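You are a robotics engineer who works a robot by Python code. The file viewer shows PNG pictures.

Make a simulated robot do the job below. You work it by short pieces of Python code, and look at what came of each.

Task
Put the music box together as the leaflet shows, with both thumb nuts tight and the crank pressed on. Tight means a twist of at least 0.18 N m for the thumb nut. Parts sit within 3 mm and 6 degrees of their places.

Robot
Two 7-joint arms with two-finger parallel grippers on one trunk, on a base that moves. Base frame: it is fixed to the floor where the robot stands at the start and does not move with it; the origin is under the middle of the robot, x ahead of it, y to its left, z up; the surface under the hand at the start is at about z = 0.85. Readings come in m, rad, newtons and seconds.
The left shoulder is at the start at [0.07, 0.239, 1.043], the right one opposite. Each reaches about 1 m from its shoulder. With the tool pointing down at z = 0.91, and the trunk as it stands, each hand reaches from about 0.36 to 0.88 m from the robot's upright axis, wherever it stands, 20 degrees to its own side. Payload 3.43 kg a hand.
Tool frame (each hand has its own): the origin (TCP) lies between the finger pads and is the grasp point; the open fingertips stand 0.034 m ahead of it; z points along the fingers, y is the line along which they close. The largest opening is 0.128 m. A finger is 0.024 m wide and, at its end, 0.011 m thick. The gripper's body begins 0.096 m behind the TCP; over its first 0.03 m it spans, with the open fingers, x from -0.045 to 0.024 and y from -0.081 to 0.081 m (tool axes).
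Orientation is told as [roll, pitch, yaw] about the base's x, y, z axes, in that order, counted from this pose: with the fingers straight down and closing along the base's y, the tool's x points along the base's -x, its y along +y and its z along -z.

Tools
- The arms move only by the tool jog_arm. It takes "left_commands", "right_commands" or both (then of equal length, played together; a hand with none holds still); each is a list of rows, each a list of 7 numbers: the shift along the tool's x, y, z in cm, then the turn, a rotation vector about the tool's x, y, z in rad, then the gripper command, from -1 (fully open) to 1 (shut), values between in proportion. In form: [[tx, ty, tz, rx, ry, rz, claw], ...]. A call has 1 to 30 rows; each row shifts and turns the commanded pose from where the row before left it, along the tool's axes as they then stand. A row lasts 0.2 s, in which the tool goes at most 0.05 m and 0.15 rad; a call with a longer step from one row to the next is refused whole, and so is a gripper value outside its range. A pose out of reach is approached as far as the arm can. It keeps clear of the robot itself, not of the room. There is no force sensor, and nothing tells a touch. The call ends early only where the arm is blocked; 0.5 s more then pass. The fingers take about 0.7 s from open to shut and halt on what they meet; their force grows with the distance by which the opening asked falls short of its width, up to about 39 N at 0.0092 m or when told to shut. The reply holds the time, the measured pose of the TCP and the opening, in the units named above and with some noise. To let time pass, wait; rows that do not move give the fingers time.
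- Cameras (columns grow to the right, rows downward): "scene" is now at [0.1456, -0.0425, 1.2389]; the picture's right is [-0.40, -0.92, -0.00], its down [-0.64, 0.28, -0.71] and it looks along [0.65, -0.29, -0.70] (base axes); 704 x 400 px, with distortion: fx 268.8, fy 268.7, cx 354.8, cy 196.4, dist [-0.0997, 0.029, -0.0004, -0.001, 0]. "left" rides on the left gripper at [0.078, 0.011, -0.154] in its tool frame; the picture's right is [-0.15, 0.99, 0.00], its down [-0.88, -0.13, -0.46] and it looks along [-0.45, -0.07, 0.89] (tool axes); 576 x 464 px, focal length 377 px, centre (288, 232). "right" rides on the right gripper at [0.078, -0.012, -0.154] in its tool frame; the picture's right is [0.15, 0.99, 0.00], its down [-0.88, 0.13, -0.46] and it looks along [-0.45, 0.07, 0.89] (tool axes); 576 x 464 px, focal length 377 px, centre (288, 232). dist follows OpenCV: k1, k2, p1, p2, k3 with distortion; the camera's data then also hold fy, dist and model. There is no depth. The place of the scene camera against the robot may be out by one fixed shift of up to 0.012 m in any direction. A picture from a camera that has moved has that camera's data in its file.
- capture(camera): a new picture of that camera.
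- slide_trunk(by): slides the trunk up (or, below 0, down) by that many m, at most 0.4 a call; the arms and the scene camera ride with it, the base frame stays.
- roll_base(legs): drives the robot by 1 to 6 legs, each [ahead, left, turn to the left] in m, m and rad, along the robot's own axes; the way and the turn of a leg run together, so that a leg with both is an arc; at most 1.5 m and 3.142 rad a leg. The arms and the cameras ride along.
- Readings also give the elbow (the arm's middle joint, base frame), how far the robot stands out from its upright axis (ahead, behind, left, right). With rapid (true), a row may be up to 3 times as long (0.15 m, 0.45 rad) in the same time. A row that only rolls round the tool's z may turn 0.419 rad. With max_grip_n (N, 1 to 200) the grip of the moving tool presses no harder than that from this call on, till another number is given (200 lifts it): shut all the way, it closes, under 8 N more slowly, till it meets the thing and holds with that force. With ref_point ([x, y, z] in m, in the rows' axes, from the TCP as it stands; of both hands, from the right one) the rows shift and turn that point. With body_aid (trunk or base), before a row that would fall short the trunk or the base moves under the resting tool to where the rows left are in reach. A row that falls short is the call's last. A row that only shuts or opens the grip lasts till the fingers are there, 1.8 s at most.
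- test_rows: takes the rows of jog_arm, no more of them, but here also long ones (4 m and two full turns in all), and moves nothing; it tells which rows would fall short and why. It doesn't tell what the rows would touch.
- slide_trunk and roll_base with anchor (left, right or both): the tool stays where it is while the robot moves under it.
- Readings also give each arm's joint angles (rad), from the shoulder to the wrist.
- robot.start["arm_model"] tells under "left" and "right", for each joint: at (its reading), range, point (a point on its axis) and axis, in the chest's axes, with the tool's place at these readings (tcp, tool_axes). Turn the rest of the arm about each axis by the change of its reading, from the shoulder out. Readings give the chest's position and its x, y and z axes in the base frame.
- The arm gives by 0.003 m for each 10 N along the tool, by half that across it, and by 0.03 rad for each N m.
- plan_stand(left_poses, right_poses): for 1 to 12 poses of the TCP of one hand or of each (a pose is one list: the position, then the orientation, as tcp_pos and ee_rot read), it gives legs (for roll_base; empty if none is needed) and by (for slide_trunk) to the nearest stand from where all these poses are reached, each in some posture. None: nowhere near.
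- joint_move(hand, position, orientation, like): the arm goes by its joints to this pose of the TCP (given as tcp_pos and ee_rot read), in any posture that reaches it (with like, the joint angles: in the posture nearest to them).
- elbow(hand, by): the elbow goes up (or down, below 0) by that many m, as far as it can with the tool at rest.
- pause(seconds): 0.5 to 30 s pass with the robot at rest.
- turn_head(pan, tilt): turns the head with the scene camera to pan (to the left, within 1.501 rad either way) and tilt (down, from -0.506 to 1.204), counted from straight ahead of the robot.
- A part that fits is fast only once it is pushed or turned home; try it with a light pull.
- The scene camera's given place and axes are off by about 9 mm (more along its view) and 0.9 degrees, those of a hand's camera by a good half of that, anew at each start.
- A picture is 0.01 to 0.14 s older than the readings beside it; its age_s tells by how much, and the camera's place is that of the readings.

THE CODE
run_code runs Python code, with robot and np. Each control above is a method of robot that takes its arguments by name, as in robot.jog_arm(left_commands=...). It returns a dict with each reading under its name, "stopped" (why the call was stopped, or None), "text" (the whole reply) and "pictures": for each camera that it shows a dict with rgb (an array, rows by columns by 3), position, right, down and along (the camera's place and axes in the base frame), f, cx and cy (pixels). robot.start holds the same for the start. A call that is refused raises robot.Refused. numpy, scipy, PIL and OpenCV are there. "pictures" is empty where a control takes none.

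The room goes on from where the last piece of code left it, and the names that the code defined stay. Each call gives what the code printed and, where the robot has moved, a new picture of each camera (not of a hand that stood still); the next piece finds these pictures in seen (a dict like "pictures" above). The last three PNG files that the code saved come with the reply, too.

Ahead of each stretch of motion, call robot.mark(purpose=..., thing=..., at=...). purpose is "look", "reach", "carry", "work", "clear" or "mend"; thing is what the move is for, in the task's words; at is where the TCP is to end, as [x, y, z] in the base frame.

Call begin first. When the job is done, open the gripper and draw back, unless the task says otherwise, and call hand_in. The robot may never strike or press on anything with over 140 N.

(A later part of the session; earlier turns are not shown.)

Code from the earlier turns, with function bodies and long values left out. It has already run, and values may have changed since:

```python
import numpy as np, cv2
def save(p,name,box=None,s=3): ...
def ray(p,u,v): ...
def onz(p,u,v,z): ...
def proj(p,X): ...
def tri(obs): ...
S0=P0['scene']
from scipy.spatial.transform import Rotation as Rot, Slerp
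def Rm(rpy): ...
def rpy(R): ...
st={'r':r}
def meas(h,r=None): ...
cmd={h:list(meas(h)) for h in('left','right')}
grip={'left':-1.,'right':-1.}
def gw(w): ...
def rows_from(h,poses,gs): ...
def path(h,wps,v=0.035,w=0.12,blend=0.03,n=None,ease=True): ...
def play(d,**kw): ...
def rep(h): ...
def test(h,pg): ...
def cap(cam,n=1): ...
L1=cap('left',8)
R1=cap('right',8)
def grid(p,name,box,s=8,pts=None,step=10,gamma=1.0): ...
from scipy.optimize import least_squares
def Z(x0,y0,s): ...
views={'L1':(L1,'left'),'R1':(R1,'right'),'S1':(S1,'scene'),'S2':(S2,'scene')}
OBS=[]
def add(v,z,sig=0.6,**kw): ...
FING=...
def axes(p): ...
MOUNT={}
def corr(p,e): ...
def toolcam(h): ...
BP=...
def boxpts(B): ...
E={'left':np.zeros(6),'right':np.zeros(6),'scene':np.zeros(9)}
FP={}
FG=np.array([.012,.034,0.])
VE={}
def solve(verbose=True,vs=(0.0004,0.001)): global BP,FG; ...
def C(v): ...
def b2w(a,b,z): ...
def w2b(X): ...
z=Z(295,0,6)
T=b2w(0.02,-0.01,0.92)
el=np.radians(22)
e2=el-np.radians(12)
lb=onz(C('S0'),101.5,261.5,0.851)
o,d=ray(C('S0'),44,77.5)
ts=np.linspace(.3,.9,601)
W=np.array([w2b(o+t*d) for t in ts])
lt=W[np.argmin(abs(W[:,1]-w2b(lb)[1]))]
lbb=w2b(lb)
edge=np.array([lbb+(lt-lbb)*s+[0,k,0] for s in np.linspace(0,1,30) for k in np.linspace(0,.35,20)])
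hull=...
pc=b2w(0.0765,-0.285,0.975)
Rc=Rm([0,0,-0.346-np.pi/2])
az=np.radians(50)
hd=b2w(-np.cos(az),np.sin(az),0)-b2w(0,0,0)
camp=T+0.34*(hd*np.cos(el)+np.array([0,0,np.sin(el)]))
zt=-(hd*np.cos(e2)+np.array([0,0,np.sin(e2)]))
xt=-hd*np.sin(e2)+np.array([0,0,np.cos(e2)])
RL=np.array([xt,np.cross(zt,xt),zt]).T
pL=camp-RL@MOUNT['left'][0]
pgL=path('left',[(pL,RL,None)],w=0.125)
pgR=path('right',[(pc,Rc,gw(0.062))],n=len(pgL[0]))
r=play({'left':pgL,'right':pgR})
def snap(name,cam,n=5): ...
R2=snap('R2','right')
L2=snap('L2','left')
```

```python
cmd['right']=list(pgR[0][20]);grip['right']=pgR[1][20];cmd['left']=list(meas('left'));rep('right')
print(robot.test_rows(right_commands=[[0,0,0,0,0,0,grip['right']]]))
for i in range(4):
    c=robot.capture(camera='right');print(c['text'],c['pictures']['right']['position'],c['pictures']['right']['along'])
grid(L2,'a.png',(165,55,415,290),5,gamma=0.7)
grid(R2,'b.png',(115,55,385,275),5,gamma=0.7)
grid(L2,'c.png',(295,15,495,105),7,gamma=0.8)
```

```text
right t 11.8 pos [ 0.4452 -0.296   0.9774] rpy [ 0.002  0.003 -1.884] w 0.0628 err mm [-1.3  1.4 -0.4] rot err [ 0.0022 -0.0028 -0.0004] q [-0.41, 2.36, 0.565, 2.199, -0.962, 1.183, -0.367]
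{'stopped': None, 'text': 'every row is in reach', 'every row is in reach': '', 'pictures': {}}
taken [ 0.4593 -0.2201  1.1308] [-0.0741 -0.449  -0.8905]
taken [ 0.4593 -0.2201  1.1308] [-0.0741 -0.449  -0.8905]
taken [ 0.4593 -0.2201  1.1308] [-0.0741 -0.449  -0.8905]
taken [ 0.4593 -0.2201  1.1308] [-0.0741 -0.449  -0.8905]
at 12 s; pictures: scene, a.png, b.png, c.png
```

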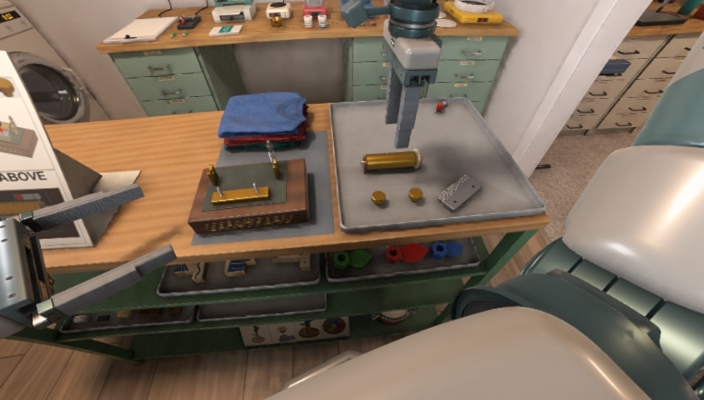

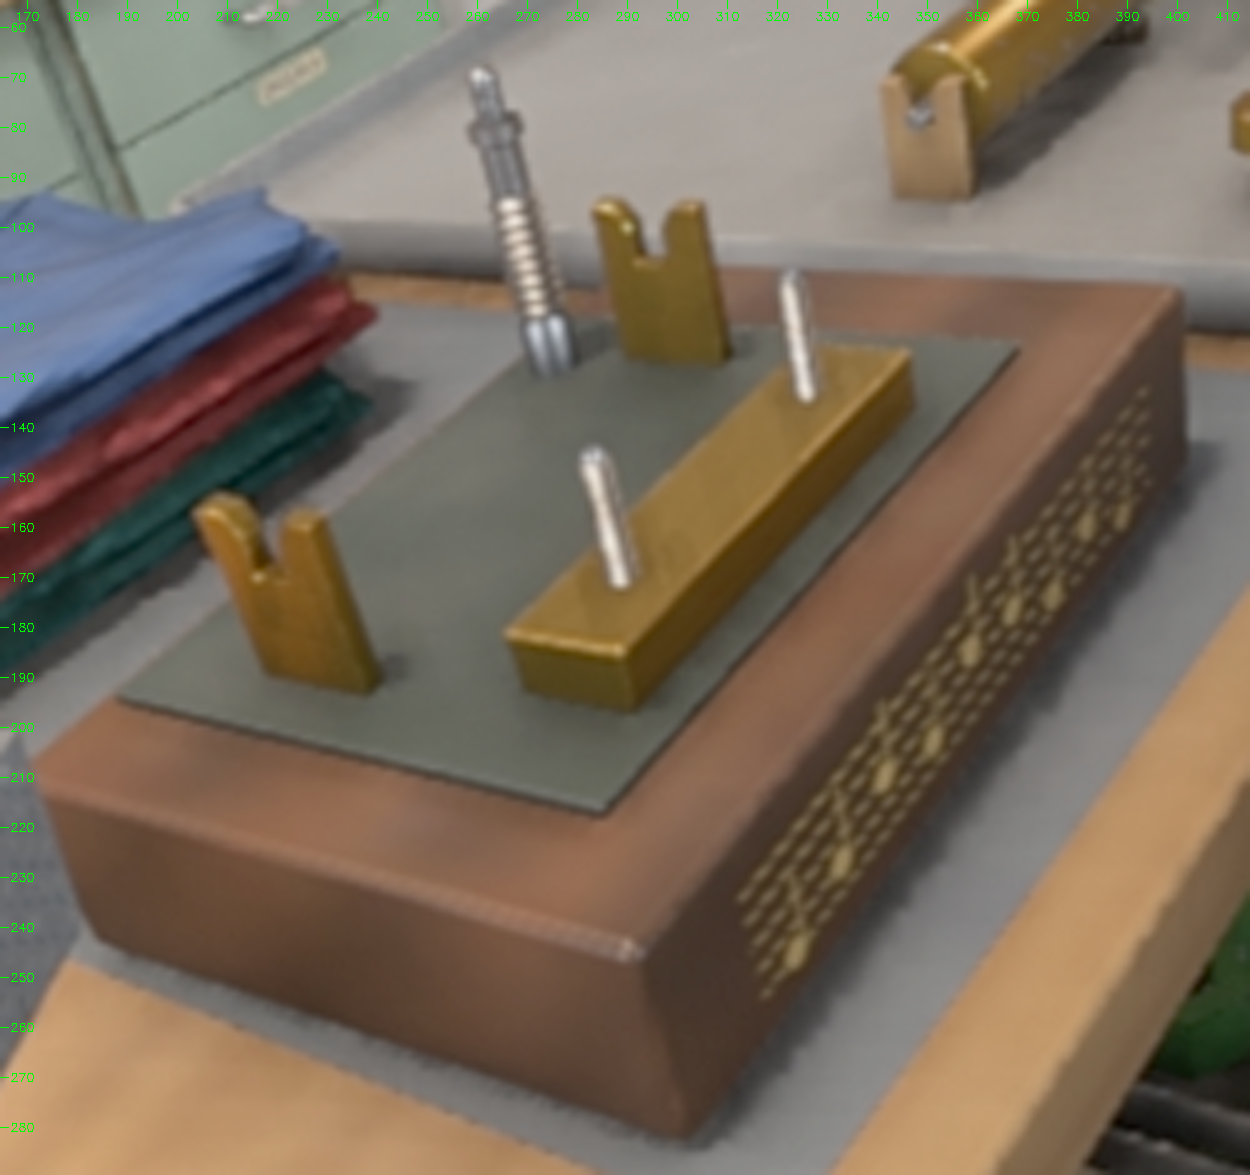

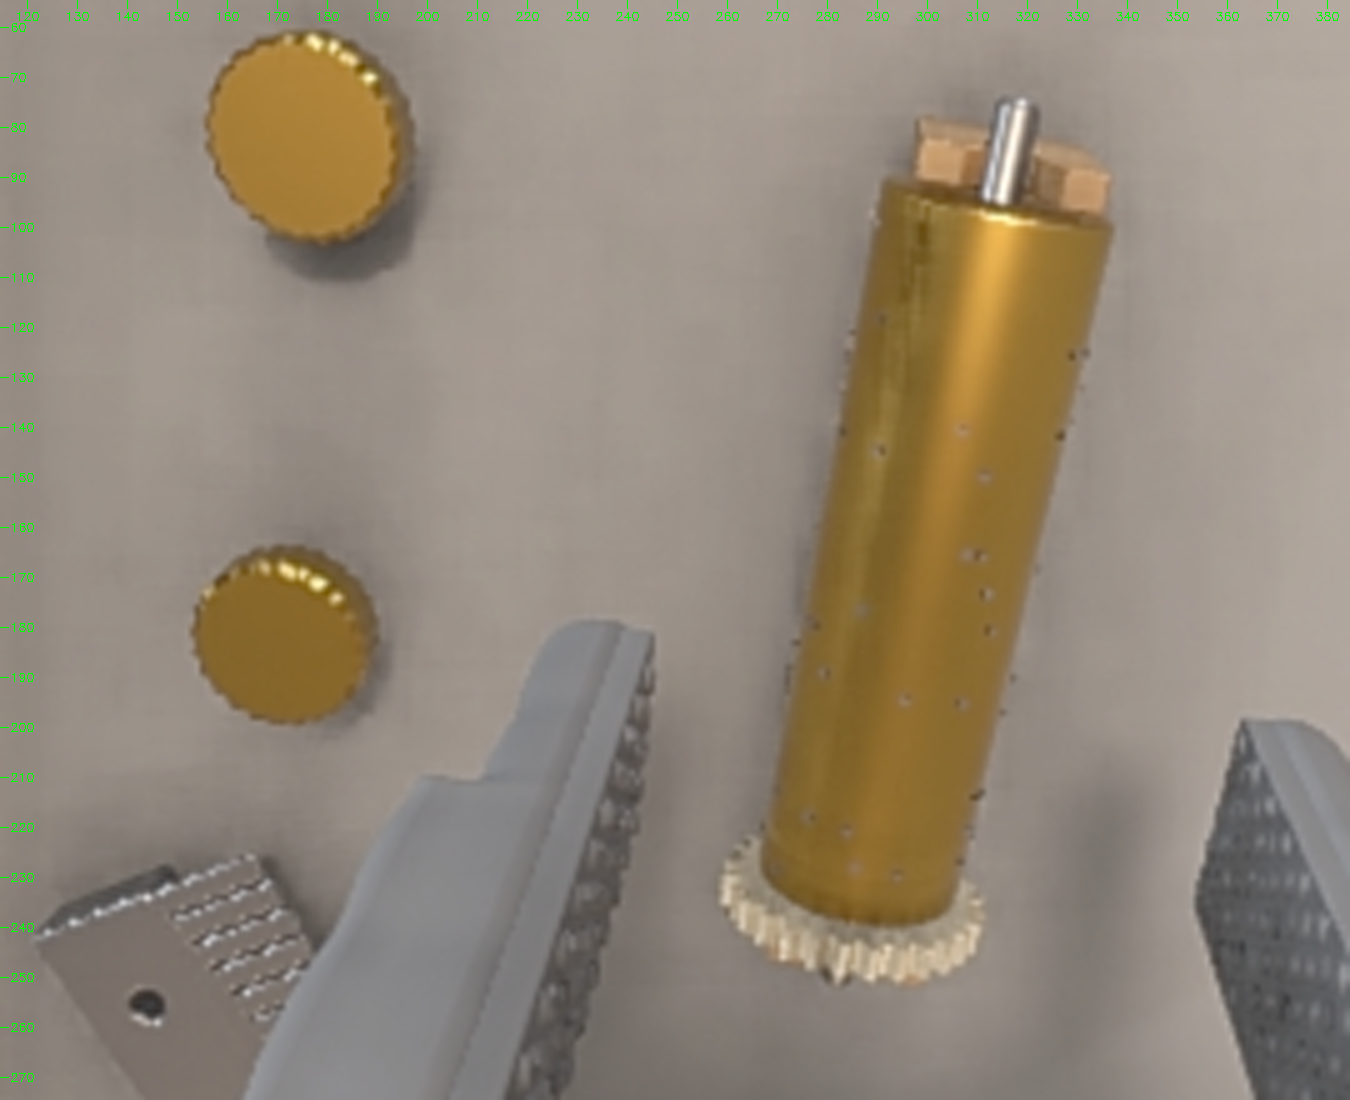

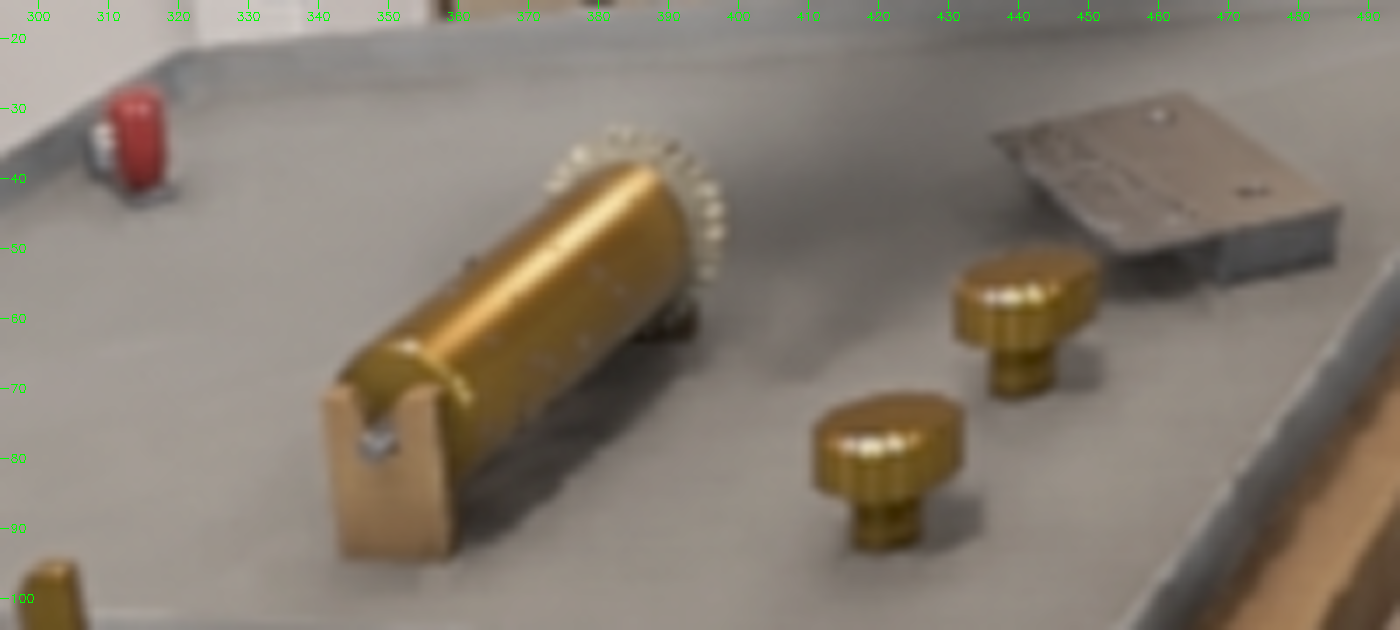

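```python
add('L2',Z(165,55,5),pBL=(116,697),pFL=(606,808),pFR=(1020,344),bBL=(504,633),bFL=(626,652),bFR=(911,351),sL=(594,451),sR=(791,273),shaft=(482,69),uLB=(218,503),uLF=(305,516),uRB=(612,204),uRF=(687,205),uLM=(262,573),uRM=(652,258),axL=(917,117))
add('L2',Z(165,55,5),sig=1.2,tFL=(630,950),tBL=(27,775),tFR=(1181,286),gFL=(688,1140),sL0=(623,583),sR0=(807,397),shaft0=(552,368))
add('L2',Z(295,15,7),knob=(138,97),nutL=(889,420),nutR=(1028,272),hR=(1160,116),hL=(1251,191),cFR=(1185,93),cBR=(988,137),cFL=(1341,207))
add('R2',Z(115,55,5),nutL=(304,139),nutR=(280,644),hL=(147,1007),cBL=(256,856),cFL=(32,940),axL=(1018,99))
add('S2',Z(335,90,8),cFL=(948,962))
FING+=[('right',1,-1,.0628,Z(115,55,5)(656,633)),('right',1,1,.0628,Z(115,55,5)(1242,718)),('right',-1,1,.0628,Z(115,55,5)(1194,905))]
solve()
```

```text
L1 rms 0.4 [('tFL', [-0.3, -1.5])] ve [-0.8 -0.  -0.1  0.1 -0.6 -0.7]
R1 rms 0.3 [] ve [-0.   0.   0.  -0.1  0.1 -0.3]
S1 rms 0.34 [] ve [-0.   0.   0.  -0.1 -0.1  0.3]
S2 rms 0.27 [] ve [ 0.  -0.  -0.   0.   0.2 -0.2]
R2 rms 0.2 [] ve [-0.2 -0.1 -0.1  0.2 -0.4  0. ]
L2 rms 0.78 [('bFL', [-1.5, 0.2]), ('uLM', [4.2, -0.7]), ('tBL', [-3.1, 0.1]), ('shaft0', [1.4, 0.4])] ve [-1.3  0.2  0.1 -0.5 -0.6  0.3]
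right [0.4 0.3] right [-0.1 -1.2] right [-0.5  0.1] right [0.1 0.4] left [ 0.8 -0.7] left [ 0.2 -0.1] left [ 0.3 -0.1] left [0.1 0.5] right [-0.  -0.1] right [0.3 0.1] right [ 0.1 -0. ] 
{'x': (0.4603, 0.6), 'y': (-0.0018, 0.9), 'yaw': (-0.3092, 2.5), 'zg': (0.8532, 1.1), 'zt': (0.8905, 0.9), 'zp': (0.8937, 0.9), 'zb': (0.906, 0.9), 'zs': (0.9283, 0.9), 'zu': (0.926, 0.9), 'zm': (0.9155, 1.0), 'zsh': (0.9539, 1.0), 'tF': (-0.0347, 0.5), 'tB': (0.0921, 0.6), 'tL': (0.0882, 0.5), 'tR': (-0.1094, 0.5), 'pF': (-0.0171, 0.5), 'pB': (0.0861, 0.5), 'pL': (0.067, 0.4), 'pR': (-0.0765, 0.5), 'bF': (-0.0101, 0.4), 'bB': (0.0113, 0.4), 'bL': (0.0472, 0.4), 'bR': (-0.0484, 0.4), 's': (0.0297, 0.3), 'ua': (0.0486, 0.4), 'ud': (0.0091, 0.2), 'uL': (0.0531, 0.4), 'uR': (-0.0601, 0.5), 'sha': (0.074, 0.7), 'shb': (-0.0533, 0.5)}
{'left': array([-2.6, -2.4, 10. , -9.5, -8.1,  0.7]), 'right': array([-6.6, -2.2, -5.1,  1.5, -4.3, -5.6]), 'scene': array([  5.6,   3.2, -18.7, -17.3,   8.6,   0.3,  -8.9,  -6.2,   2.1])} [0.0115 0.0335 0.0006] sd [0.5 0.7 1.4 2.2 1.9 2.  0.6 0.9 1.5 3.3 2.6 2.2]
{'axL': array([ 0.4673, -0.2363,  0.8794]), 'cBL': array([ 0.3348, -0.328 ,  0.8666]), 'cBR': array([ 0.3564, -0.4198,  0.8663]), 'cFL': array([ 0.2946, -0.3369,  0.8667]), 'cFR': array([ 0.3167, -0.4297,  0.8666]), 'hL': array([ 0.3093, -0.3517,  0.8674]), 'hR': array([ 0.3231, -0.4099,  0.8677]), 'knob': array([ 0.5759, -0.5248,  0.8817]), 'nutL': array([ 0.3764, -0.2265,  0.8762]), 'nutR': array([ 0.3529, -0.2918,  0.8763])}
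at 12 s; pictures: none, as the robot has not moved
```

```python
import copy
L1['tcp']=(np.array([0.487,0.003,1.0803]),Rm([-0.008,0,-0.331]));R1['tcp']=(np.array([0.428,-0.424,1.1362]),Rm([0.003,0.002,-0.001]))
for v in('L1','R1','R2','L2'):
    p,h=views[v];t,R=p['tcp'];print(v,'cam - tcp-derived (base, mm)',((p['position']-t-R@MOUNT[h][0])*1000).round(1),(Rot.from_matrix(axes(p)@(R@MOUNT[h][1]).T).as_rotvec()*1000).round(1))
OBS[:]=[o for o in OBS if not(o[0]=='L2' and o[1] in('uLM','tBL'))]
keep=copy.deepcopy((BP,E,FP,VE,FG));vk=dict(views)
for v in('L1','R1','R2','L2'):
    p,h=views[v];t,R=p['tcp'];q=dict(p);q['position']=t+R@MOUNT[h][0];views[v]=(q,h)
solve()
altv=dict(views);views.update(vk)
solve()
```

```text
L1 cam - tcp-derived (base, mm) [ 0.6 -0.3 -0.1] [ 1.3 -0.6  0.9]
R1 cam - tcp-derived (base, mm) [ 1.7  0.2 -1.2] [-0.8  0.4 -0. ]
R2 cam - tcp-derived (base, mm) [ 1.4 -1.5 -0.8] [-2.3  2.3  0.6]
L2 cam - tcp-derived (base, mm) [-2.5 -0.5  0.9] [-0.6  0.4 -0.1]
L1 rms 0.38 [] ve [-0.4  0.1 -0.  -0.2 -0.9 -0.4]
R1 rms 0.32 [] ve [ 0.   0.   0.1 -0.1  0.  -0.2]
S1 rms 0.33 [] ve [-0.   0.   0.  -0.1 -0.2  0.2]
S2 rms 0.27 [] ve [ 0.  -0.  -0.1  0.   0.2 -0.2]
R2 rms 0.19 [] ve [ 0.1 -0.1 -0.1  0.2  0.1  0.1]
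L2 rms 0.41 [] ve [ 0.   0.1 -0.1 -0.1  0.3  0.4]
right [0.  0.6] right [-0.4 -0.8] right [-0.3 -0.1] right [0.3 0.3] left [ 0.8 -0.4] left [0.2 0.2] left [-0.1 -0.3] left [-0.3  0.2] right [-0.1  0. ] right [0.2 0. ] right [ 0.1 -0. ] 
{'x': (0.4603, 0.5), 'y': (-0.0007, 0.7), 'yaw': (-0.3115, 2.3), 'zg': (0.8532, 1.0), 'zt': (0.8904, 0.9), 'zp': (0.8936, 0.8), 'zb': (0.9058, 0.8), 'zs': (0.928, 0.8), 'zu': (0.9258, 0.8), 'zm': (0.9155, 1.0), 'zsh': (0.9536, 0.9), 'tF': (-0.0349, 0.5), 'tB': (0.0921, 0.5), 'tL': (0.0884, 0.5), 'tR': (-0.1095, 0.5), 'pF': (-0.0172, 0.4), 'pB': (0.0859, 0.5), 'pL': (0.0671, 0.5), 'pR': (-0.0765, 0.5), 'bF': (-0.0102, 0.4), 'bB': (0.0112, 0.4), 'bL': (0.0473, 0.4), 'bR': (-0.0485, 0.5), 's': (0.0298, 0.3), 'ua': (0.0485, 0.4), 'ud': (0.0091, 0.2), 'uL': (0.053, 0.4), 'uR': (-0.0601, 0.5), 'sha': (0.0741, 0.7), 'shb': (-0.0535, 0.5)}
{'left': array([-3. , -1.8,  9.7, -7.2, -5.7,  3.1]), 'right': array([-6.7, -2.1, -4.9,  1.5, -4. , -3.4]), 'scene': array([  6. ,   3.5, -19. , -17.1,  10.8,   2.3,  -9.2,  -3.6,   2.5])} [0.0115 0.033  0.0005] sd [0.4 0.8 1.2 2.2 1.8 1.9 0.6 1.  1.4 3.3 2.6 2. ]
{'axL': array([ 0.4666, -0.2353,  0.8792]), 'cBL': array([ 0.3335, -0.3271,  0.8662]), 'cBR': array([ 0.3549, -0.4194,  0.8662]), 'cFL': array([ 0.2933, -0.3358,  0.8665]), 'cFR': array([ 0.3151, -0.4291,  0.8664]), 'hL': array([ 0.3079, -0.3508,  0.8671]), 'hR': array([ 0.3215, -0.4093,  0.8675]), 'knob': array([ 0.5743, -0.5249,  0.882 ]), 'nutL': array([ 0.3756, -0.2252,  0.876 ]), 'nutR': array([ 0.3517, -0.2908,  0.8761])}
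L1 rms 0.39 [('tFL', [-0.2, -1.5])] ve [-0.8 -0.  -0.1  0.1 -0.6 -0.7]
R1 rms 0.31 [] ve [-0.   0.   0.  -0.1  0.1 -0.3]
S1 rms 0.34 [] ve [-0.   0.   0.  -0.1 -0.1  0.2]
S2 rms 0.27 [] ve [ 0.  -0.  -0.   0.   0.2 -0.2]
R2 rms 0.2 [] ve [-0.2 -0.1 -0.1  0.2 -0.4  0. ]
L2 rms 0.43 [('bFL', [-1.4, 0.2]), ('shaft0', [1.4, 0.4])] ve [-1.3  0.2  0.1 -0.4 -0.6  0.3]
right [0.4 0.3] right [-0.1 -1.2] right [-0.5  0.1] right [0.1 0.4] left [ 0.8 -0.8] left [ 0.2 -0.1] left [ 0.4 -0.1] left [0.1 0.5] right [-0.  -0.1] right [0.3 0.1] right [ 0.1 -0. ] 
{'x': (0.4603, 0.6), 'y': (-0.0018, 0.9), 'yaw': (-0.3089, 2.5), 'zg': (0.8532, 1.1), 'zt': (0.8905, 1.0), 'zp': (0.8937, 0.9), 'zb': (0.9061, 0.9), 'zs': (0.9283, 0.9), 'zu': (0.9261, 0.9), 'zm': (0.9158, 1.1), 'zsh': (0.9539, 1.0), 'tF': (-0.0348, 0.5), 'tB': (0.0922, 0.6), 'tL': (0.0883, 0.5), 'tR': (-0.1094, 0.5), 'pF': (-0.0171, 0.5), 'pB': (0.086, 0.5), 'pL': (0.067, 0.4), 'pR': (-0.0765, 0.5), 'bF': (-0.0101, 0.4), 'bB': (0.0113, 0.4), 'bL': (0.0472, 0.4), 'bR': (-0.0484, 0.4), 's': (0.0297, 0.3), 'ua': (0.0485, 0.4), 'ud': (0.0091, 0.2), 'uL': (0.053, 0.4), 'uR': (-0.06, 0.5), 'sha': (0.074, 0.7), 'shb': (-0.0534, 0.5)}
{'left': array([-2.6, -2.4, 10. , -9.3, -8. ,  0.5]), 'right': array([-6.6, -2.2, -5.2,  1.4, -4.4, -5.6]), 'scene': array([  5.5,   3.2, -18.8, -17.3,   8.5,   0.1,  -9. ,  -6.2,   2.2])} [0.0115 0.0334 0.0006] sd [0.5 0.7 1.4 2.2 1.9 2.  0.6 0.9 1.5 3.3 2.6 2.2]
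{'axL': array([ 0.4673, -0.2363,  0.8795]), 'cBL': array([ 0.3348, -0.328 ,  0.8667]), 'cBR': array([ 0.3564, -0.4198,  0.8664]), 'cFL': array([ 0.2946, -0.3369,  0.8668]), 'cFR': array([ 0.3167, -0.4297,  0.8667]), 'hL': array([ 0.3093, -0.3517,  0.8675]), 'hR': array([ 0.3231, -0.4099,  0.8679]), 'knob': array([ 0.5759, -0.5248,  0.8818]), 'nutL': array([ 0.3764, -0.2265,  0.8763]), 'nutR': array([ 0.3529, -0.2918,  0.8764])}
at 12 s; pictures: none, as the robot has not moved
```

```python
def fromtcp(p,h):
    t,R=p['tcp'];q=dict(p);q['position']=t+R@MOUNT[h][0];q['right'],q['down'],q['along']=(R@MOUNT[h][1]).T;return q
for v in('L1','R1','R2','L2'): views[v]=(fromtcp(*views[v]),views[v][1])
def snap(name,cam,n=5):
    p=cap(cam,n)
    if cam!='scene': p['tcp']=meas(cam);p=fromtcp(p,cam)
    views[name]=(p,cam);return p
solve(vs=(0.0003,0.0012))
def linedist(p,uv,A,D):
    o,d=ray(p,*uv);n=np.cross(d,D);return abs((o-A)@n)/np.linalg.norm(n)
z1=Z(295,0,6);z2=Z(115,55,5)
sil=[('R2',z2(881,190)),('R2',z2(762,850)),('R2',z2(1113,232)),('R2',z2(959,880)),('R1',z1(520,775)),('R1',z1(930,1010)),('R1',z1(430,922)),('R1',z1(840,1152))]
def f(x):
    A=np.array([x[0],x[1],x[2]]);D=np.array([np.sin(x[3]),-np.cos(x[3]),0])
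    return [linedist(C(v),uv,A,D)-x[4] for v,uv in sil]+list((A-FP['axL'])*[.3,1,.5])
s=least_squares(f,[*FP['axL'],-0.34,.015]);print(s.x,np.round(s.fun*1000,2))
cyA=s.x[:3];cyyaw=s.x[3];cyr=s.x[4];cyD=np.array([np.sin(cyyaw),-np.cos(cyyaw),0])
def ring(c,D,r,n=36):
    u=np.cross(D,[0,0,1.]) if abs(D[2])<.9 else np.cross(D,[1.,0,0]);u/=np.linalg.norm(u);v=np.cross(D,u);t=np.linspace(0,2*np.pi,n,endpoint=False)
    return c+r*(np.outer(np.cos(t),u)+np.outer(np.sin(t),v))
def cylpts(A,D): return np.vstack([ring(A,D,.003,10),ring(A+D*.0145,D,cyr),ring(A+D*.111,D,.0208),ring(A+D*.116,D,.0208),ring(A+D*.130,D,.003,10)])
grid(C('R2'),'a.png',(240,55,360,275),6,pts=proj(C('R2'),cylpts(cyA,cyD)),gamma=.7)
grid(C('R1'),'b.png',(335,105,475,205),9,pts=proj(C('R1'),cylpts(cyA,cyD)),gamma=.7)
```

```text
L1 rms 0.38 [] ve [-0.1  0.1  0.  -0.4 -0.5 -0.4]
R1 rms 0.33 [] ve [ 0.  -0.   0.1  0.1  0.1 -0.1]
S1 rms 0.33 [] ve [-0.   0.   0.  -0.2 -0.3  0.3]
S2 rms 0.26 [] ve [ 0.  -0.  -0.   0.1  0.3 -0.2]
R2 rms 0.19 [] ve [-0.   0.1 -0.  -0.2 -0.1 -0. ]
L2 rms 0.41 [] ve [-0.   0.1 -0.1 -0.2  0.   0.4]
right [0.  0.4] right [-0.4 -1. ] right [-0.3 -0.1] right [0.4 0.3] left [ 0.6 -0.5] left [-0.   0.2] left [ 0.  -0.3] left [-0.2  0.2] right [ 0.1 -0. ] right [ 0.1 -0. ] right [-0.  -0.1] 
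{'x': (0.4605, 0.4), 'y': (-0.0009, 0.6), 'yaw': (-0.3116, 2.3), 'zg': (0.853, 1.0), 'zt': (0.89, 0.8), 'zp': (0.8933, 0.7), 'zb': (0.9055, 0.7), 'zs': (0.9276, 0.7), 'zu': (0.9254, 0.7), 'zm': (0.9151, 0.9), 'zsh': (0.9531, 0.9), 'tF': (-0.0348, 0.5), 'tB': (0.092, 0.5), 'tL': (0.0882, 0.5), 'tR': (-0.1093, 0.5), 'pF': (-0.0171, 0.4), 'pB': (0.0858, 0.5), 'pL': (0.067, 0.5), 'pR': (-0.0764, 0.5), 'bF': (-0.0101, 0.4), 'bB': (0.0112, 0.4), 'bL': (0.0472, 0.4), 'bR': (-0.0484, 0.5), 's': (0.0297, 0.3), 'ua': (0.0484, 0.4), 'ud': (0.0091, 0.2), 'uL': (0.0529, 0.4), 'uR': (-0.06, 0.5), 'sha': (0.074, 0.7), 'shb': (-0.0535, 0.5)}
{'left': array([-3.1, -1.9, 10.6, -7.3, -5.1,  2.9]), 'right': array([-6.5, -2.3, -4. ,  1.1, -4.7, -4.2]), 'scene': array([  6. ,   4. , -18.8, -17.3,  10.9,   2.6,  -8. ,  -3.8,   2.1])} [0.0115 0.0331 0.0003] sd [0.4 0.7 1.1 2.3 1.8 1.9 0.6 0.9 1.2 3.2 2.6 2.1]
{'axL': array([ 0.4668, -0.2352,  0.8788]), 'cBL': array([ 0.3339, -0.3269,  0.8655]), 'cBR': array([ 0.3554, -0.4191,  0.8655]), 'cFL': array([ 0.2939, -0.3355,  0.8659]), 'cFR': array([ 0.3156, -0.4289,  0.8657]), 'hL': array([ 0.3084, -0.3506,  0.8664]), 'hR': array([ 0.322 , -0.4092,  0.8669]), 'knob': array([ 0.5747, -0.5246,  0.8813]), 'nutL': array([ 0.376 , -0.2252,  0.8755]), 'nutR': array([ 0.3521, -0.2906,  0.8755])}
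[ 0.467  -0.2352  0.8788 -0.3458  0.0151] [ 0.09  0.34 -0.05 -0.53 -0.56  0.12  0.31  0.27  0.04 -0.    0.04]
at 12 s; pictures: a.png, b.png
```

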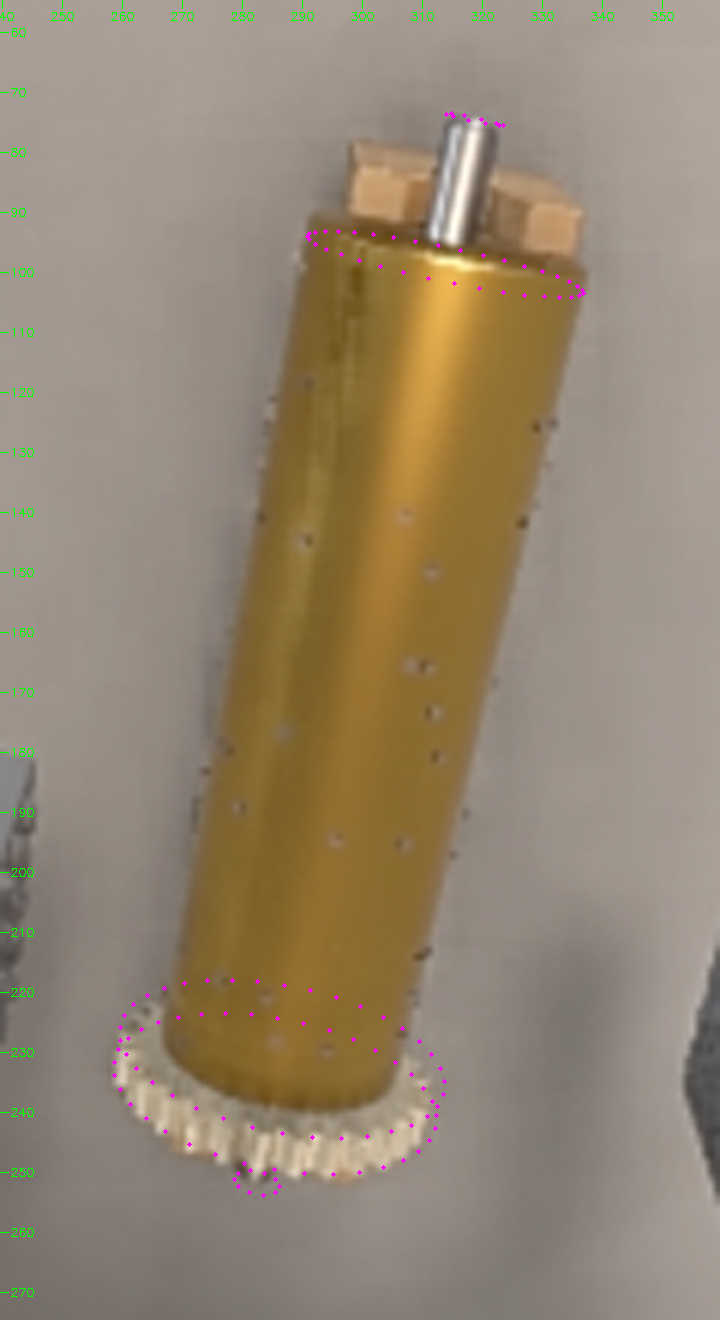

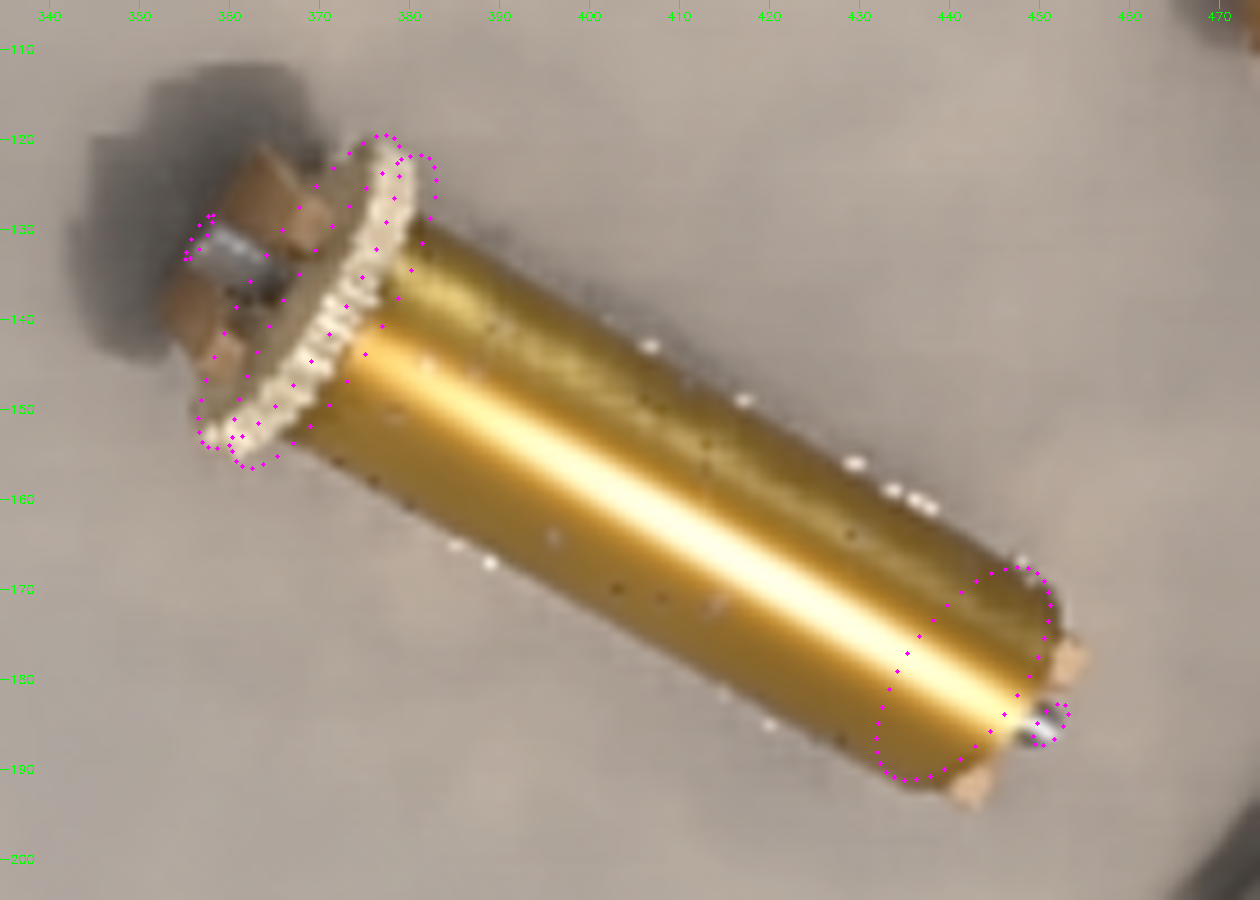

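```python
def sync(h): cmd[h]=list(meas(h))
cyC=cyA+cyD*0.065
pg_=np.array([cyC[0],cyC[1],0.902]);Rc=Rm([0,0,cyyaw-np.pi/2])
sync('right')
robot.mark(purpose="reach", thing="cylinder", at=pg_.tolist())
r=play({'right':path('right',[(pg_,Rc,gw(0.052))],v=0.025)})
R3=snap('R3','right')
grid(R3,'a.png',(200,20,420,330),3,pts=proj(C('R3'),cylpts(cyA,cyD)),gamma=.7,step=20)
```

```text
right t 13.6 pos [ 0.4446 -0.2963  0.9037] rpy [-0.003 -0.006 -1.909] w 0.0515 err mm [-0.3  0.1  1.7] rot err [-0.0046  0.0048  0.0076] q [-0.546, 2.351, 0.529, 2.276, -1.134, 1.054, -0.23]
at 14 s; pictures: scene, right, a.png
```

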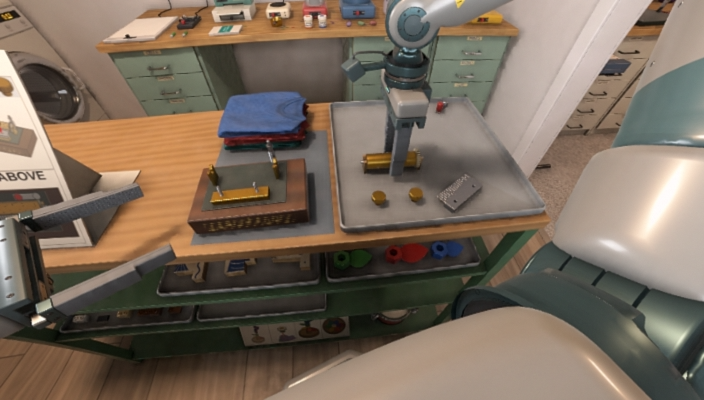

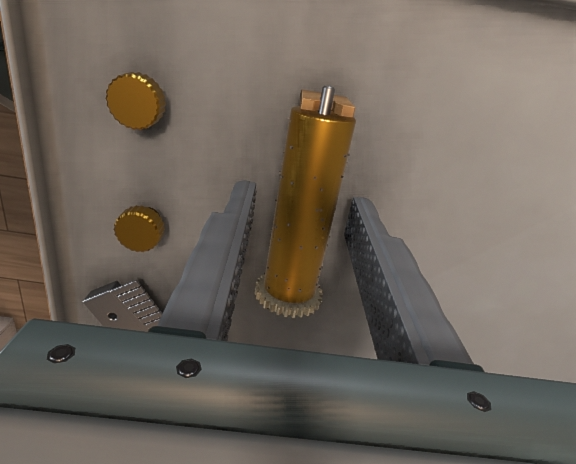

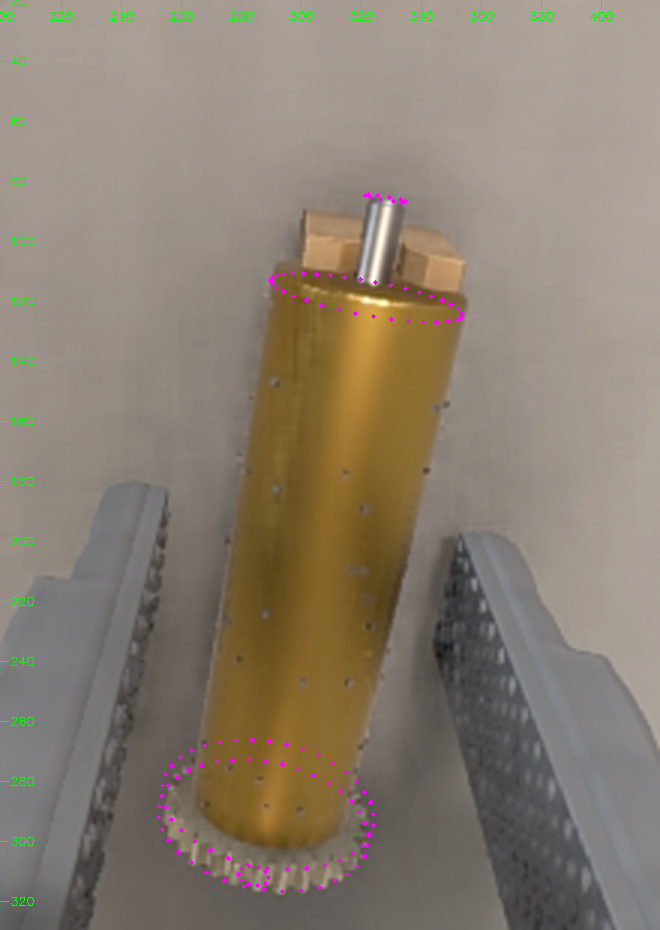

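```python
def setgrip(h,g,n=1,**kw):
    r=robot.jog_arm(**{h+'_commands':[[0,0,0,0,0,0,g]]*n},**kw);st['r']=r;grip[h]=g;rep(h)
    if r['stopped']: print(r['stopped'])
    return r
add('R3',Z(200,20,3),axL=(387,201))
r=setgrip('right',1.0,max_grip_n=25)
R4=snap('R4','right')
grid(R4,'a.png',(220,60,400,330),4,pts=proj(C('R4') if 0 else corr(R4,E['right']),cylpts(cyA,cyD)),gamma=.7,step=20)
```

```text
right t 15.0 pos [ 0.4455 -0.2958  0.9035] rpy [-0.003 -0.006 -1.911] w 0.0317 err mm [0.6 0.6 1.5] rot err [-0.0046  0.0048  0.0056] q [-0.546, 2.353, 0.531, 2.272, -1.131, 1.056, -0.232]
at 15 s; pictures: scene, right, a.png
```

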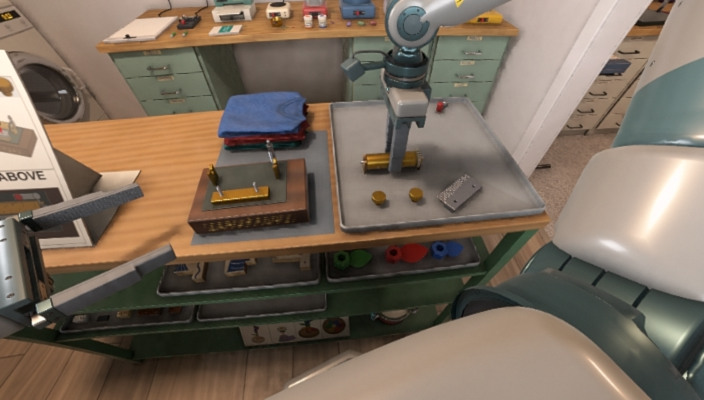

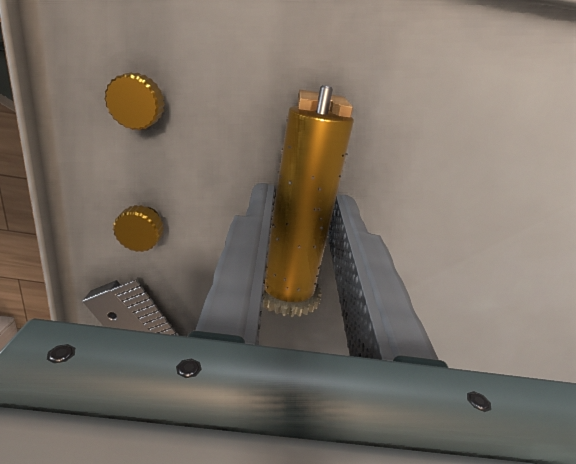

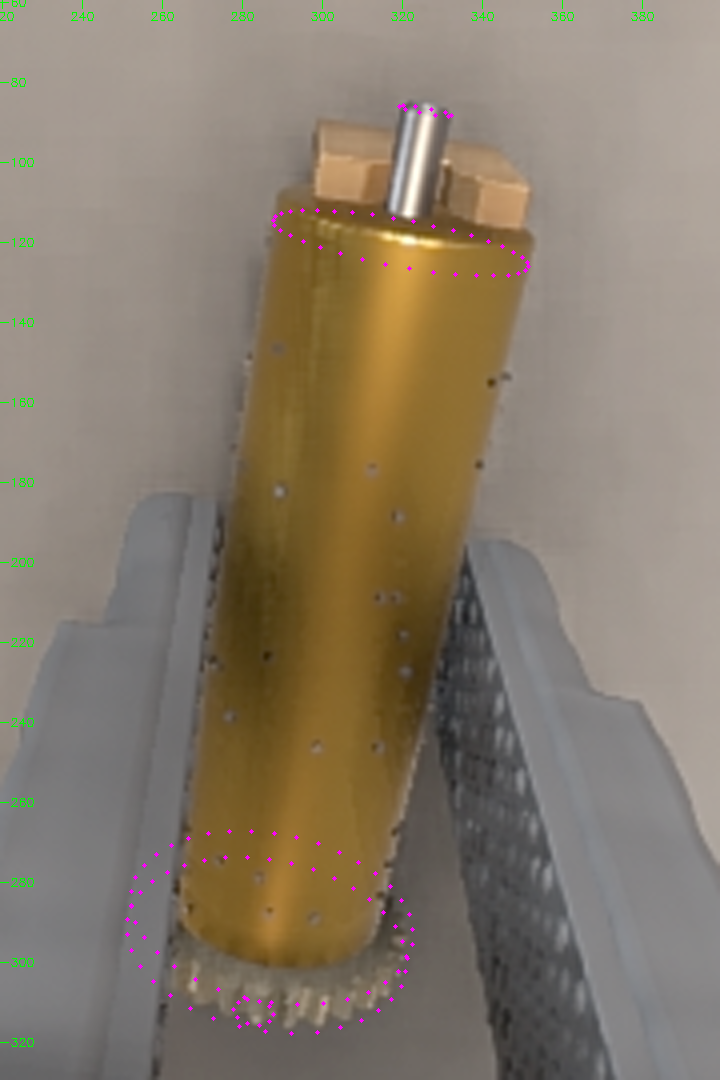

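```python
t,R=meas('right');inC=R.T@(cyC-t);inD=R.T@cyD;print(inC,inD)
Rp=Rm([0,0,BP['yaw']-np.pi/2])
bc=(BP['uL']+BP['uR'])/2
hov=b2w(BP['ua']-0.002,bc,0.946)-Rp@inC
p0=cmd['right'][0]
robot.mark(purpose="carry", thing="cylinder", at=hov.tolist())
up=np.array([p0[0],p0[1],1.012]);ov=np.array([hov[0],hov[1],1.012])
r=play({'right':path('right',[(up,None,None),(ov,Rp,None),(hov,Rp,None)],v=0.033,blend=0.025)})
R5=snap('R5','right');L5=snap('L5','left')
def held():
    t,R=meas('right');D=R@inD;return t+R@inC-D*0.065,D
bp=boxpts(BP);BPT=np.array(list(bp.values()))
A,D=held();print(w2b(A),w2b(A+D*.129))
pts=np.vstack([cylpts(A,D),BPT])
grid(R5,'a.png',(200,40,420,350),4,pts=proj(C('R5'),pts),gamma=.7,step=20)
grid(L5,'b.png',(165,30,365,230),6,pts=proj(C('L5'),pts),gamma=.7)
```

```text
[-0.0006 -0.0003  0.0247] [-1.     -0.0056  0.006 ]
right t 17.9 pos [ 0.4827 -0.1205  1.0134] rpy [-0.003 -0.004 -1.892] w 0.0317 err mm [ -21.3 -102.4   42.7] rot err [-0.0029  0.0041 -0.0096] q [-1.056, 2.559, 1.511, 2.0, -1.087, 1.6, 0.162]
[ 0.0584 -0.0427  0.9889] [ 0.0565 -0.1717  0.9886]
at 18 s; pictures: scene, right, a.png, b.png
```

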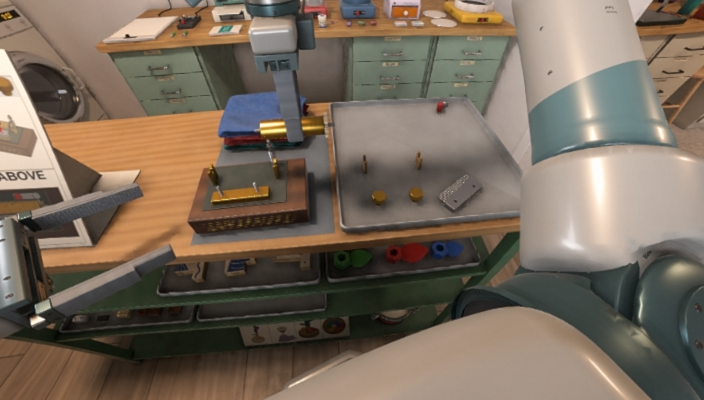

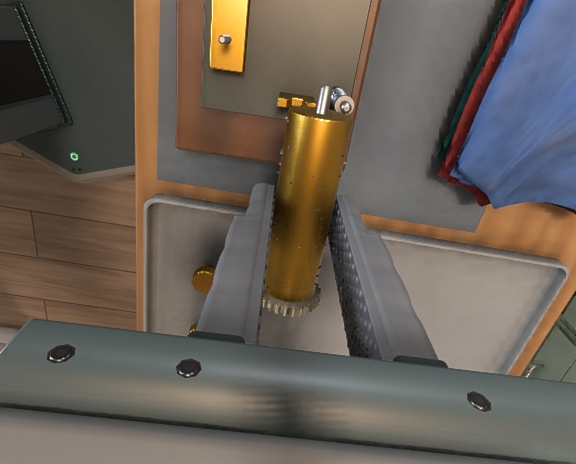

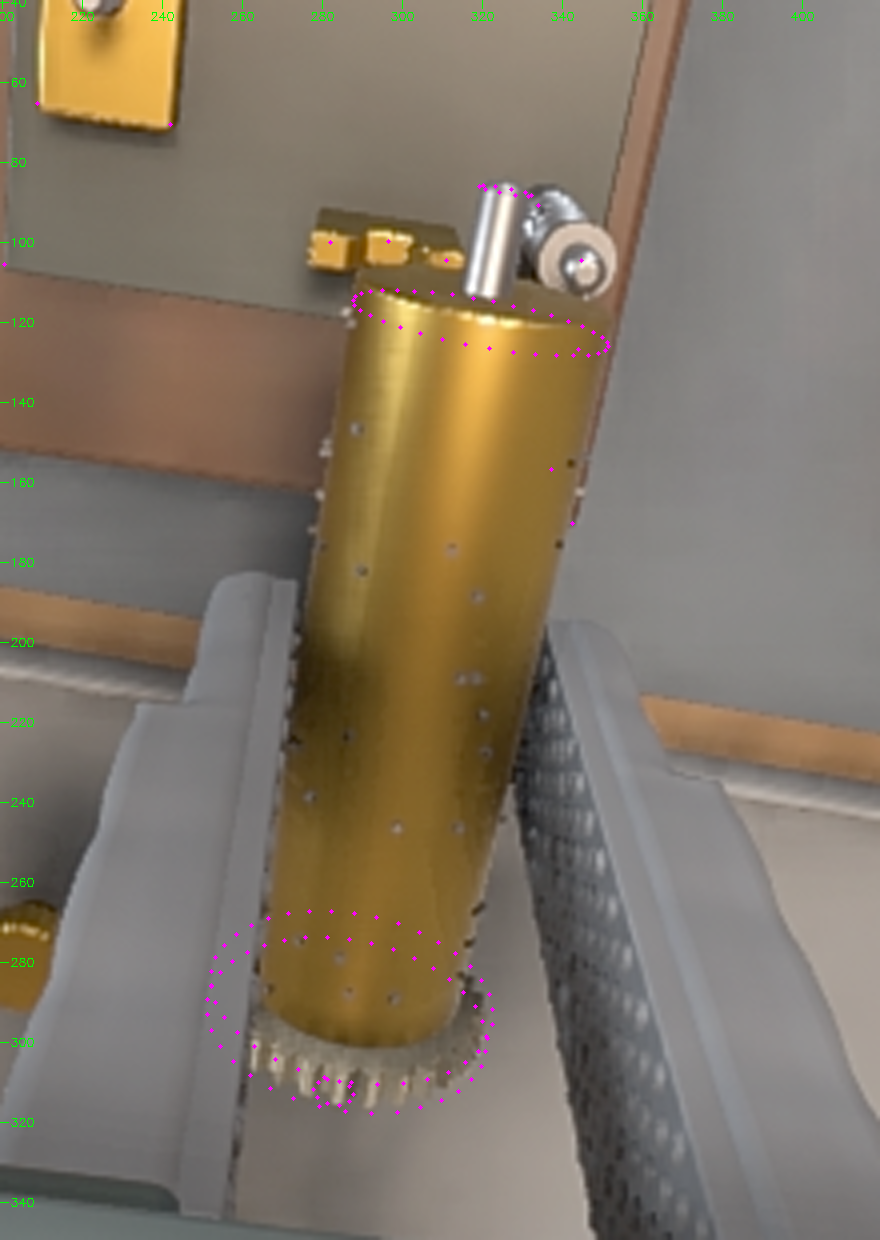

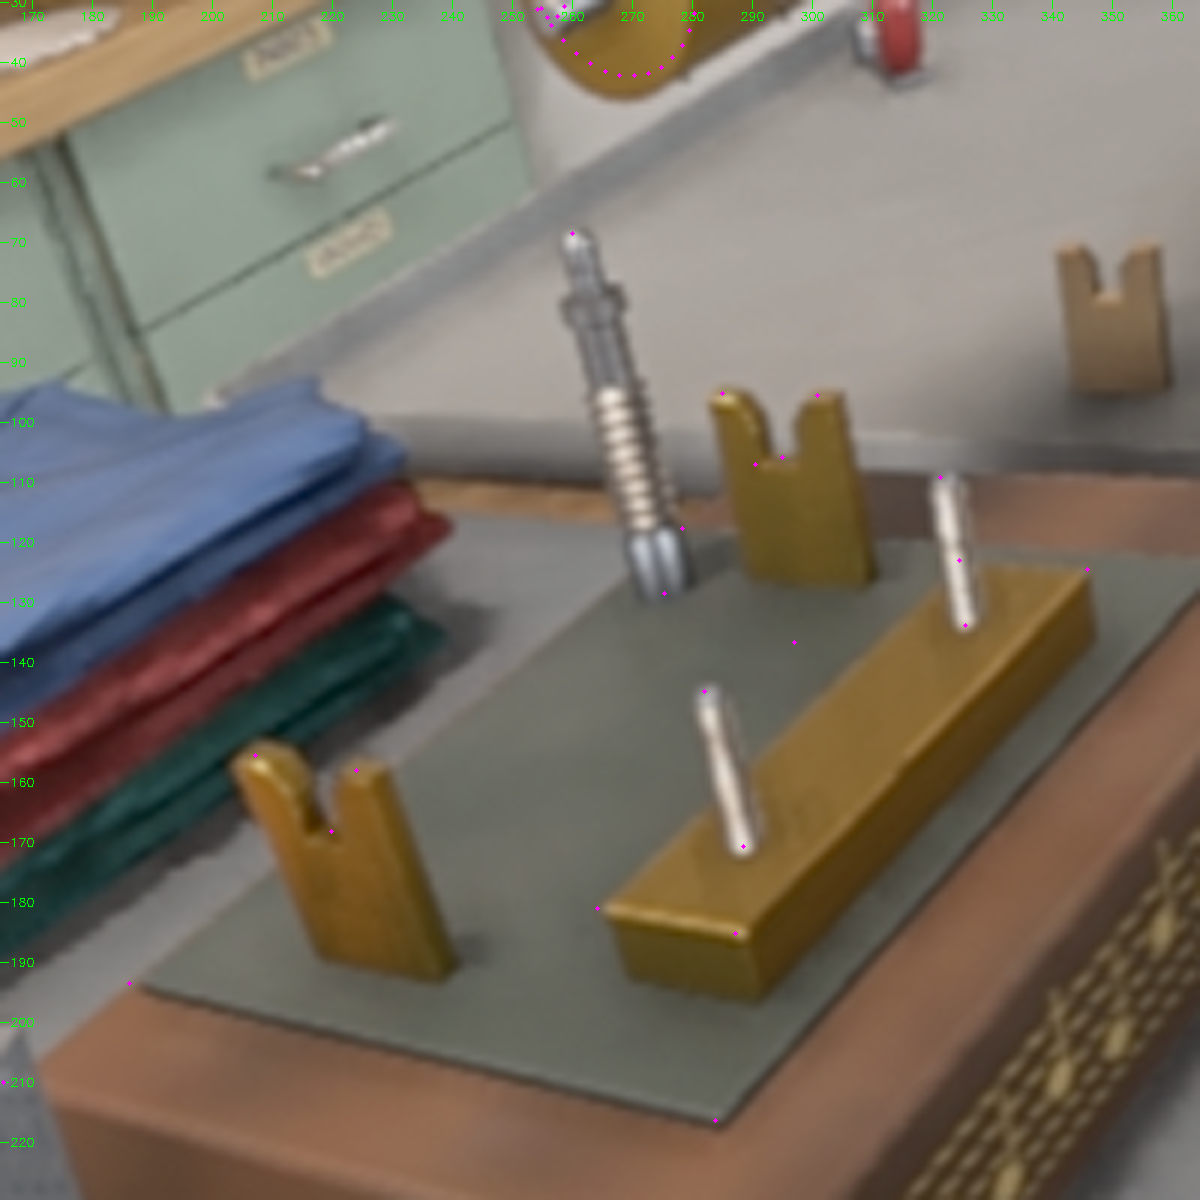

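```python
print(r['text'])
sync('right')
pg=path('right',[(ov,Rp,None),(hov,Rp,None),(hov-[0,0,.03],Rp,None)],v=0.033,blend=0.02)
print(test('right',pg))
poses=[[*(hov-[0,0,.03]),*rpy(Rp)]]
for b in(.03,-.03):
    for y in(0,-1.5,-3,1.5): poses.append([*b2w(0,b,.955),0,0,y])
poses+=[[.325,-.38,.89,0,0,.23],[.58,-.54,.89,0,0,0],[*b2w(.074,-.05,.98),0,0,-.3]]
poses=[[float(x) for x in p] for p in poses]
print(robot.plan_stand(right_poses=poses))
```

```text
clock: 17.9
left_tcp_pos: [0.4224, 0.1481, 0.9482]
left_ee_rot: [-0.313, 1.352, 1.561]
left_grip_width: 0.128
left_joint angles: [1.639, 1.393, -1.813, 2.515, -0.77, 0.162, -1.03]
left_elbow: [0.1747, 0.6547, 1.0409]
right_tcp_pos: [0.4827, -0.1205, 1.0134]
right_ee_rot: [-0.003, -0.004, -1.892]
right_grip_width: 0.0317
right_joint angles: [-1.056, 2.559, 1.511, 2.0, -1.087, 1.6, 0.162]
right_elbow: [0.3968, -0.4457, 1.2273]
right hand out of reach, approached as far as the arm can: row 11 (row 11: joint 2 at its end (1 is at the shoulder); short by 0.019 m and 0.0 rad)
right joints allow a turn about the tool's z of: [2.793, -3.142]
trunk travel left (down, up): [-0.523, 0.417]
robot x, y, heading: [-0.0, -0.0027, -0.001]
stands out: [0.552, 0.299, 0.728, 0.515]
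chest position: [0.0034, 0.0008, 1.0419]
chest axes: [[1.0, 0.0, -0.0029], [0.0, 1.0, -0.001], [0.0029, 0.001, 1.0]]
head pan, tilt: [-0.452, 0.85]
right hand would fall short: row 1, 2, 3, 4, 5 (row 1: joint 2 at its end (1 is at the shoulder); short by 0.01 m and 0.0 rad; another posture of the arm reaches the last pose; with body_aid the robot looks for a place from which the rows are in reach)
{'stopped': None, 'text': 'legs: []\nby: -0.1', 'legs': [], 'by': -0.1, 'pictures': {}}
at 18 s; pictures: scene
```

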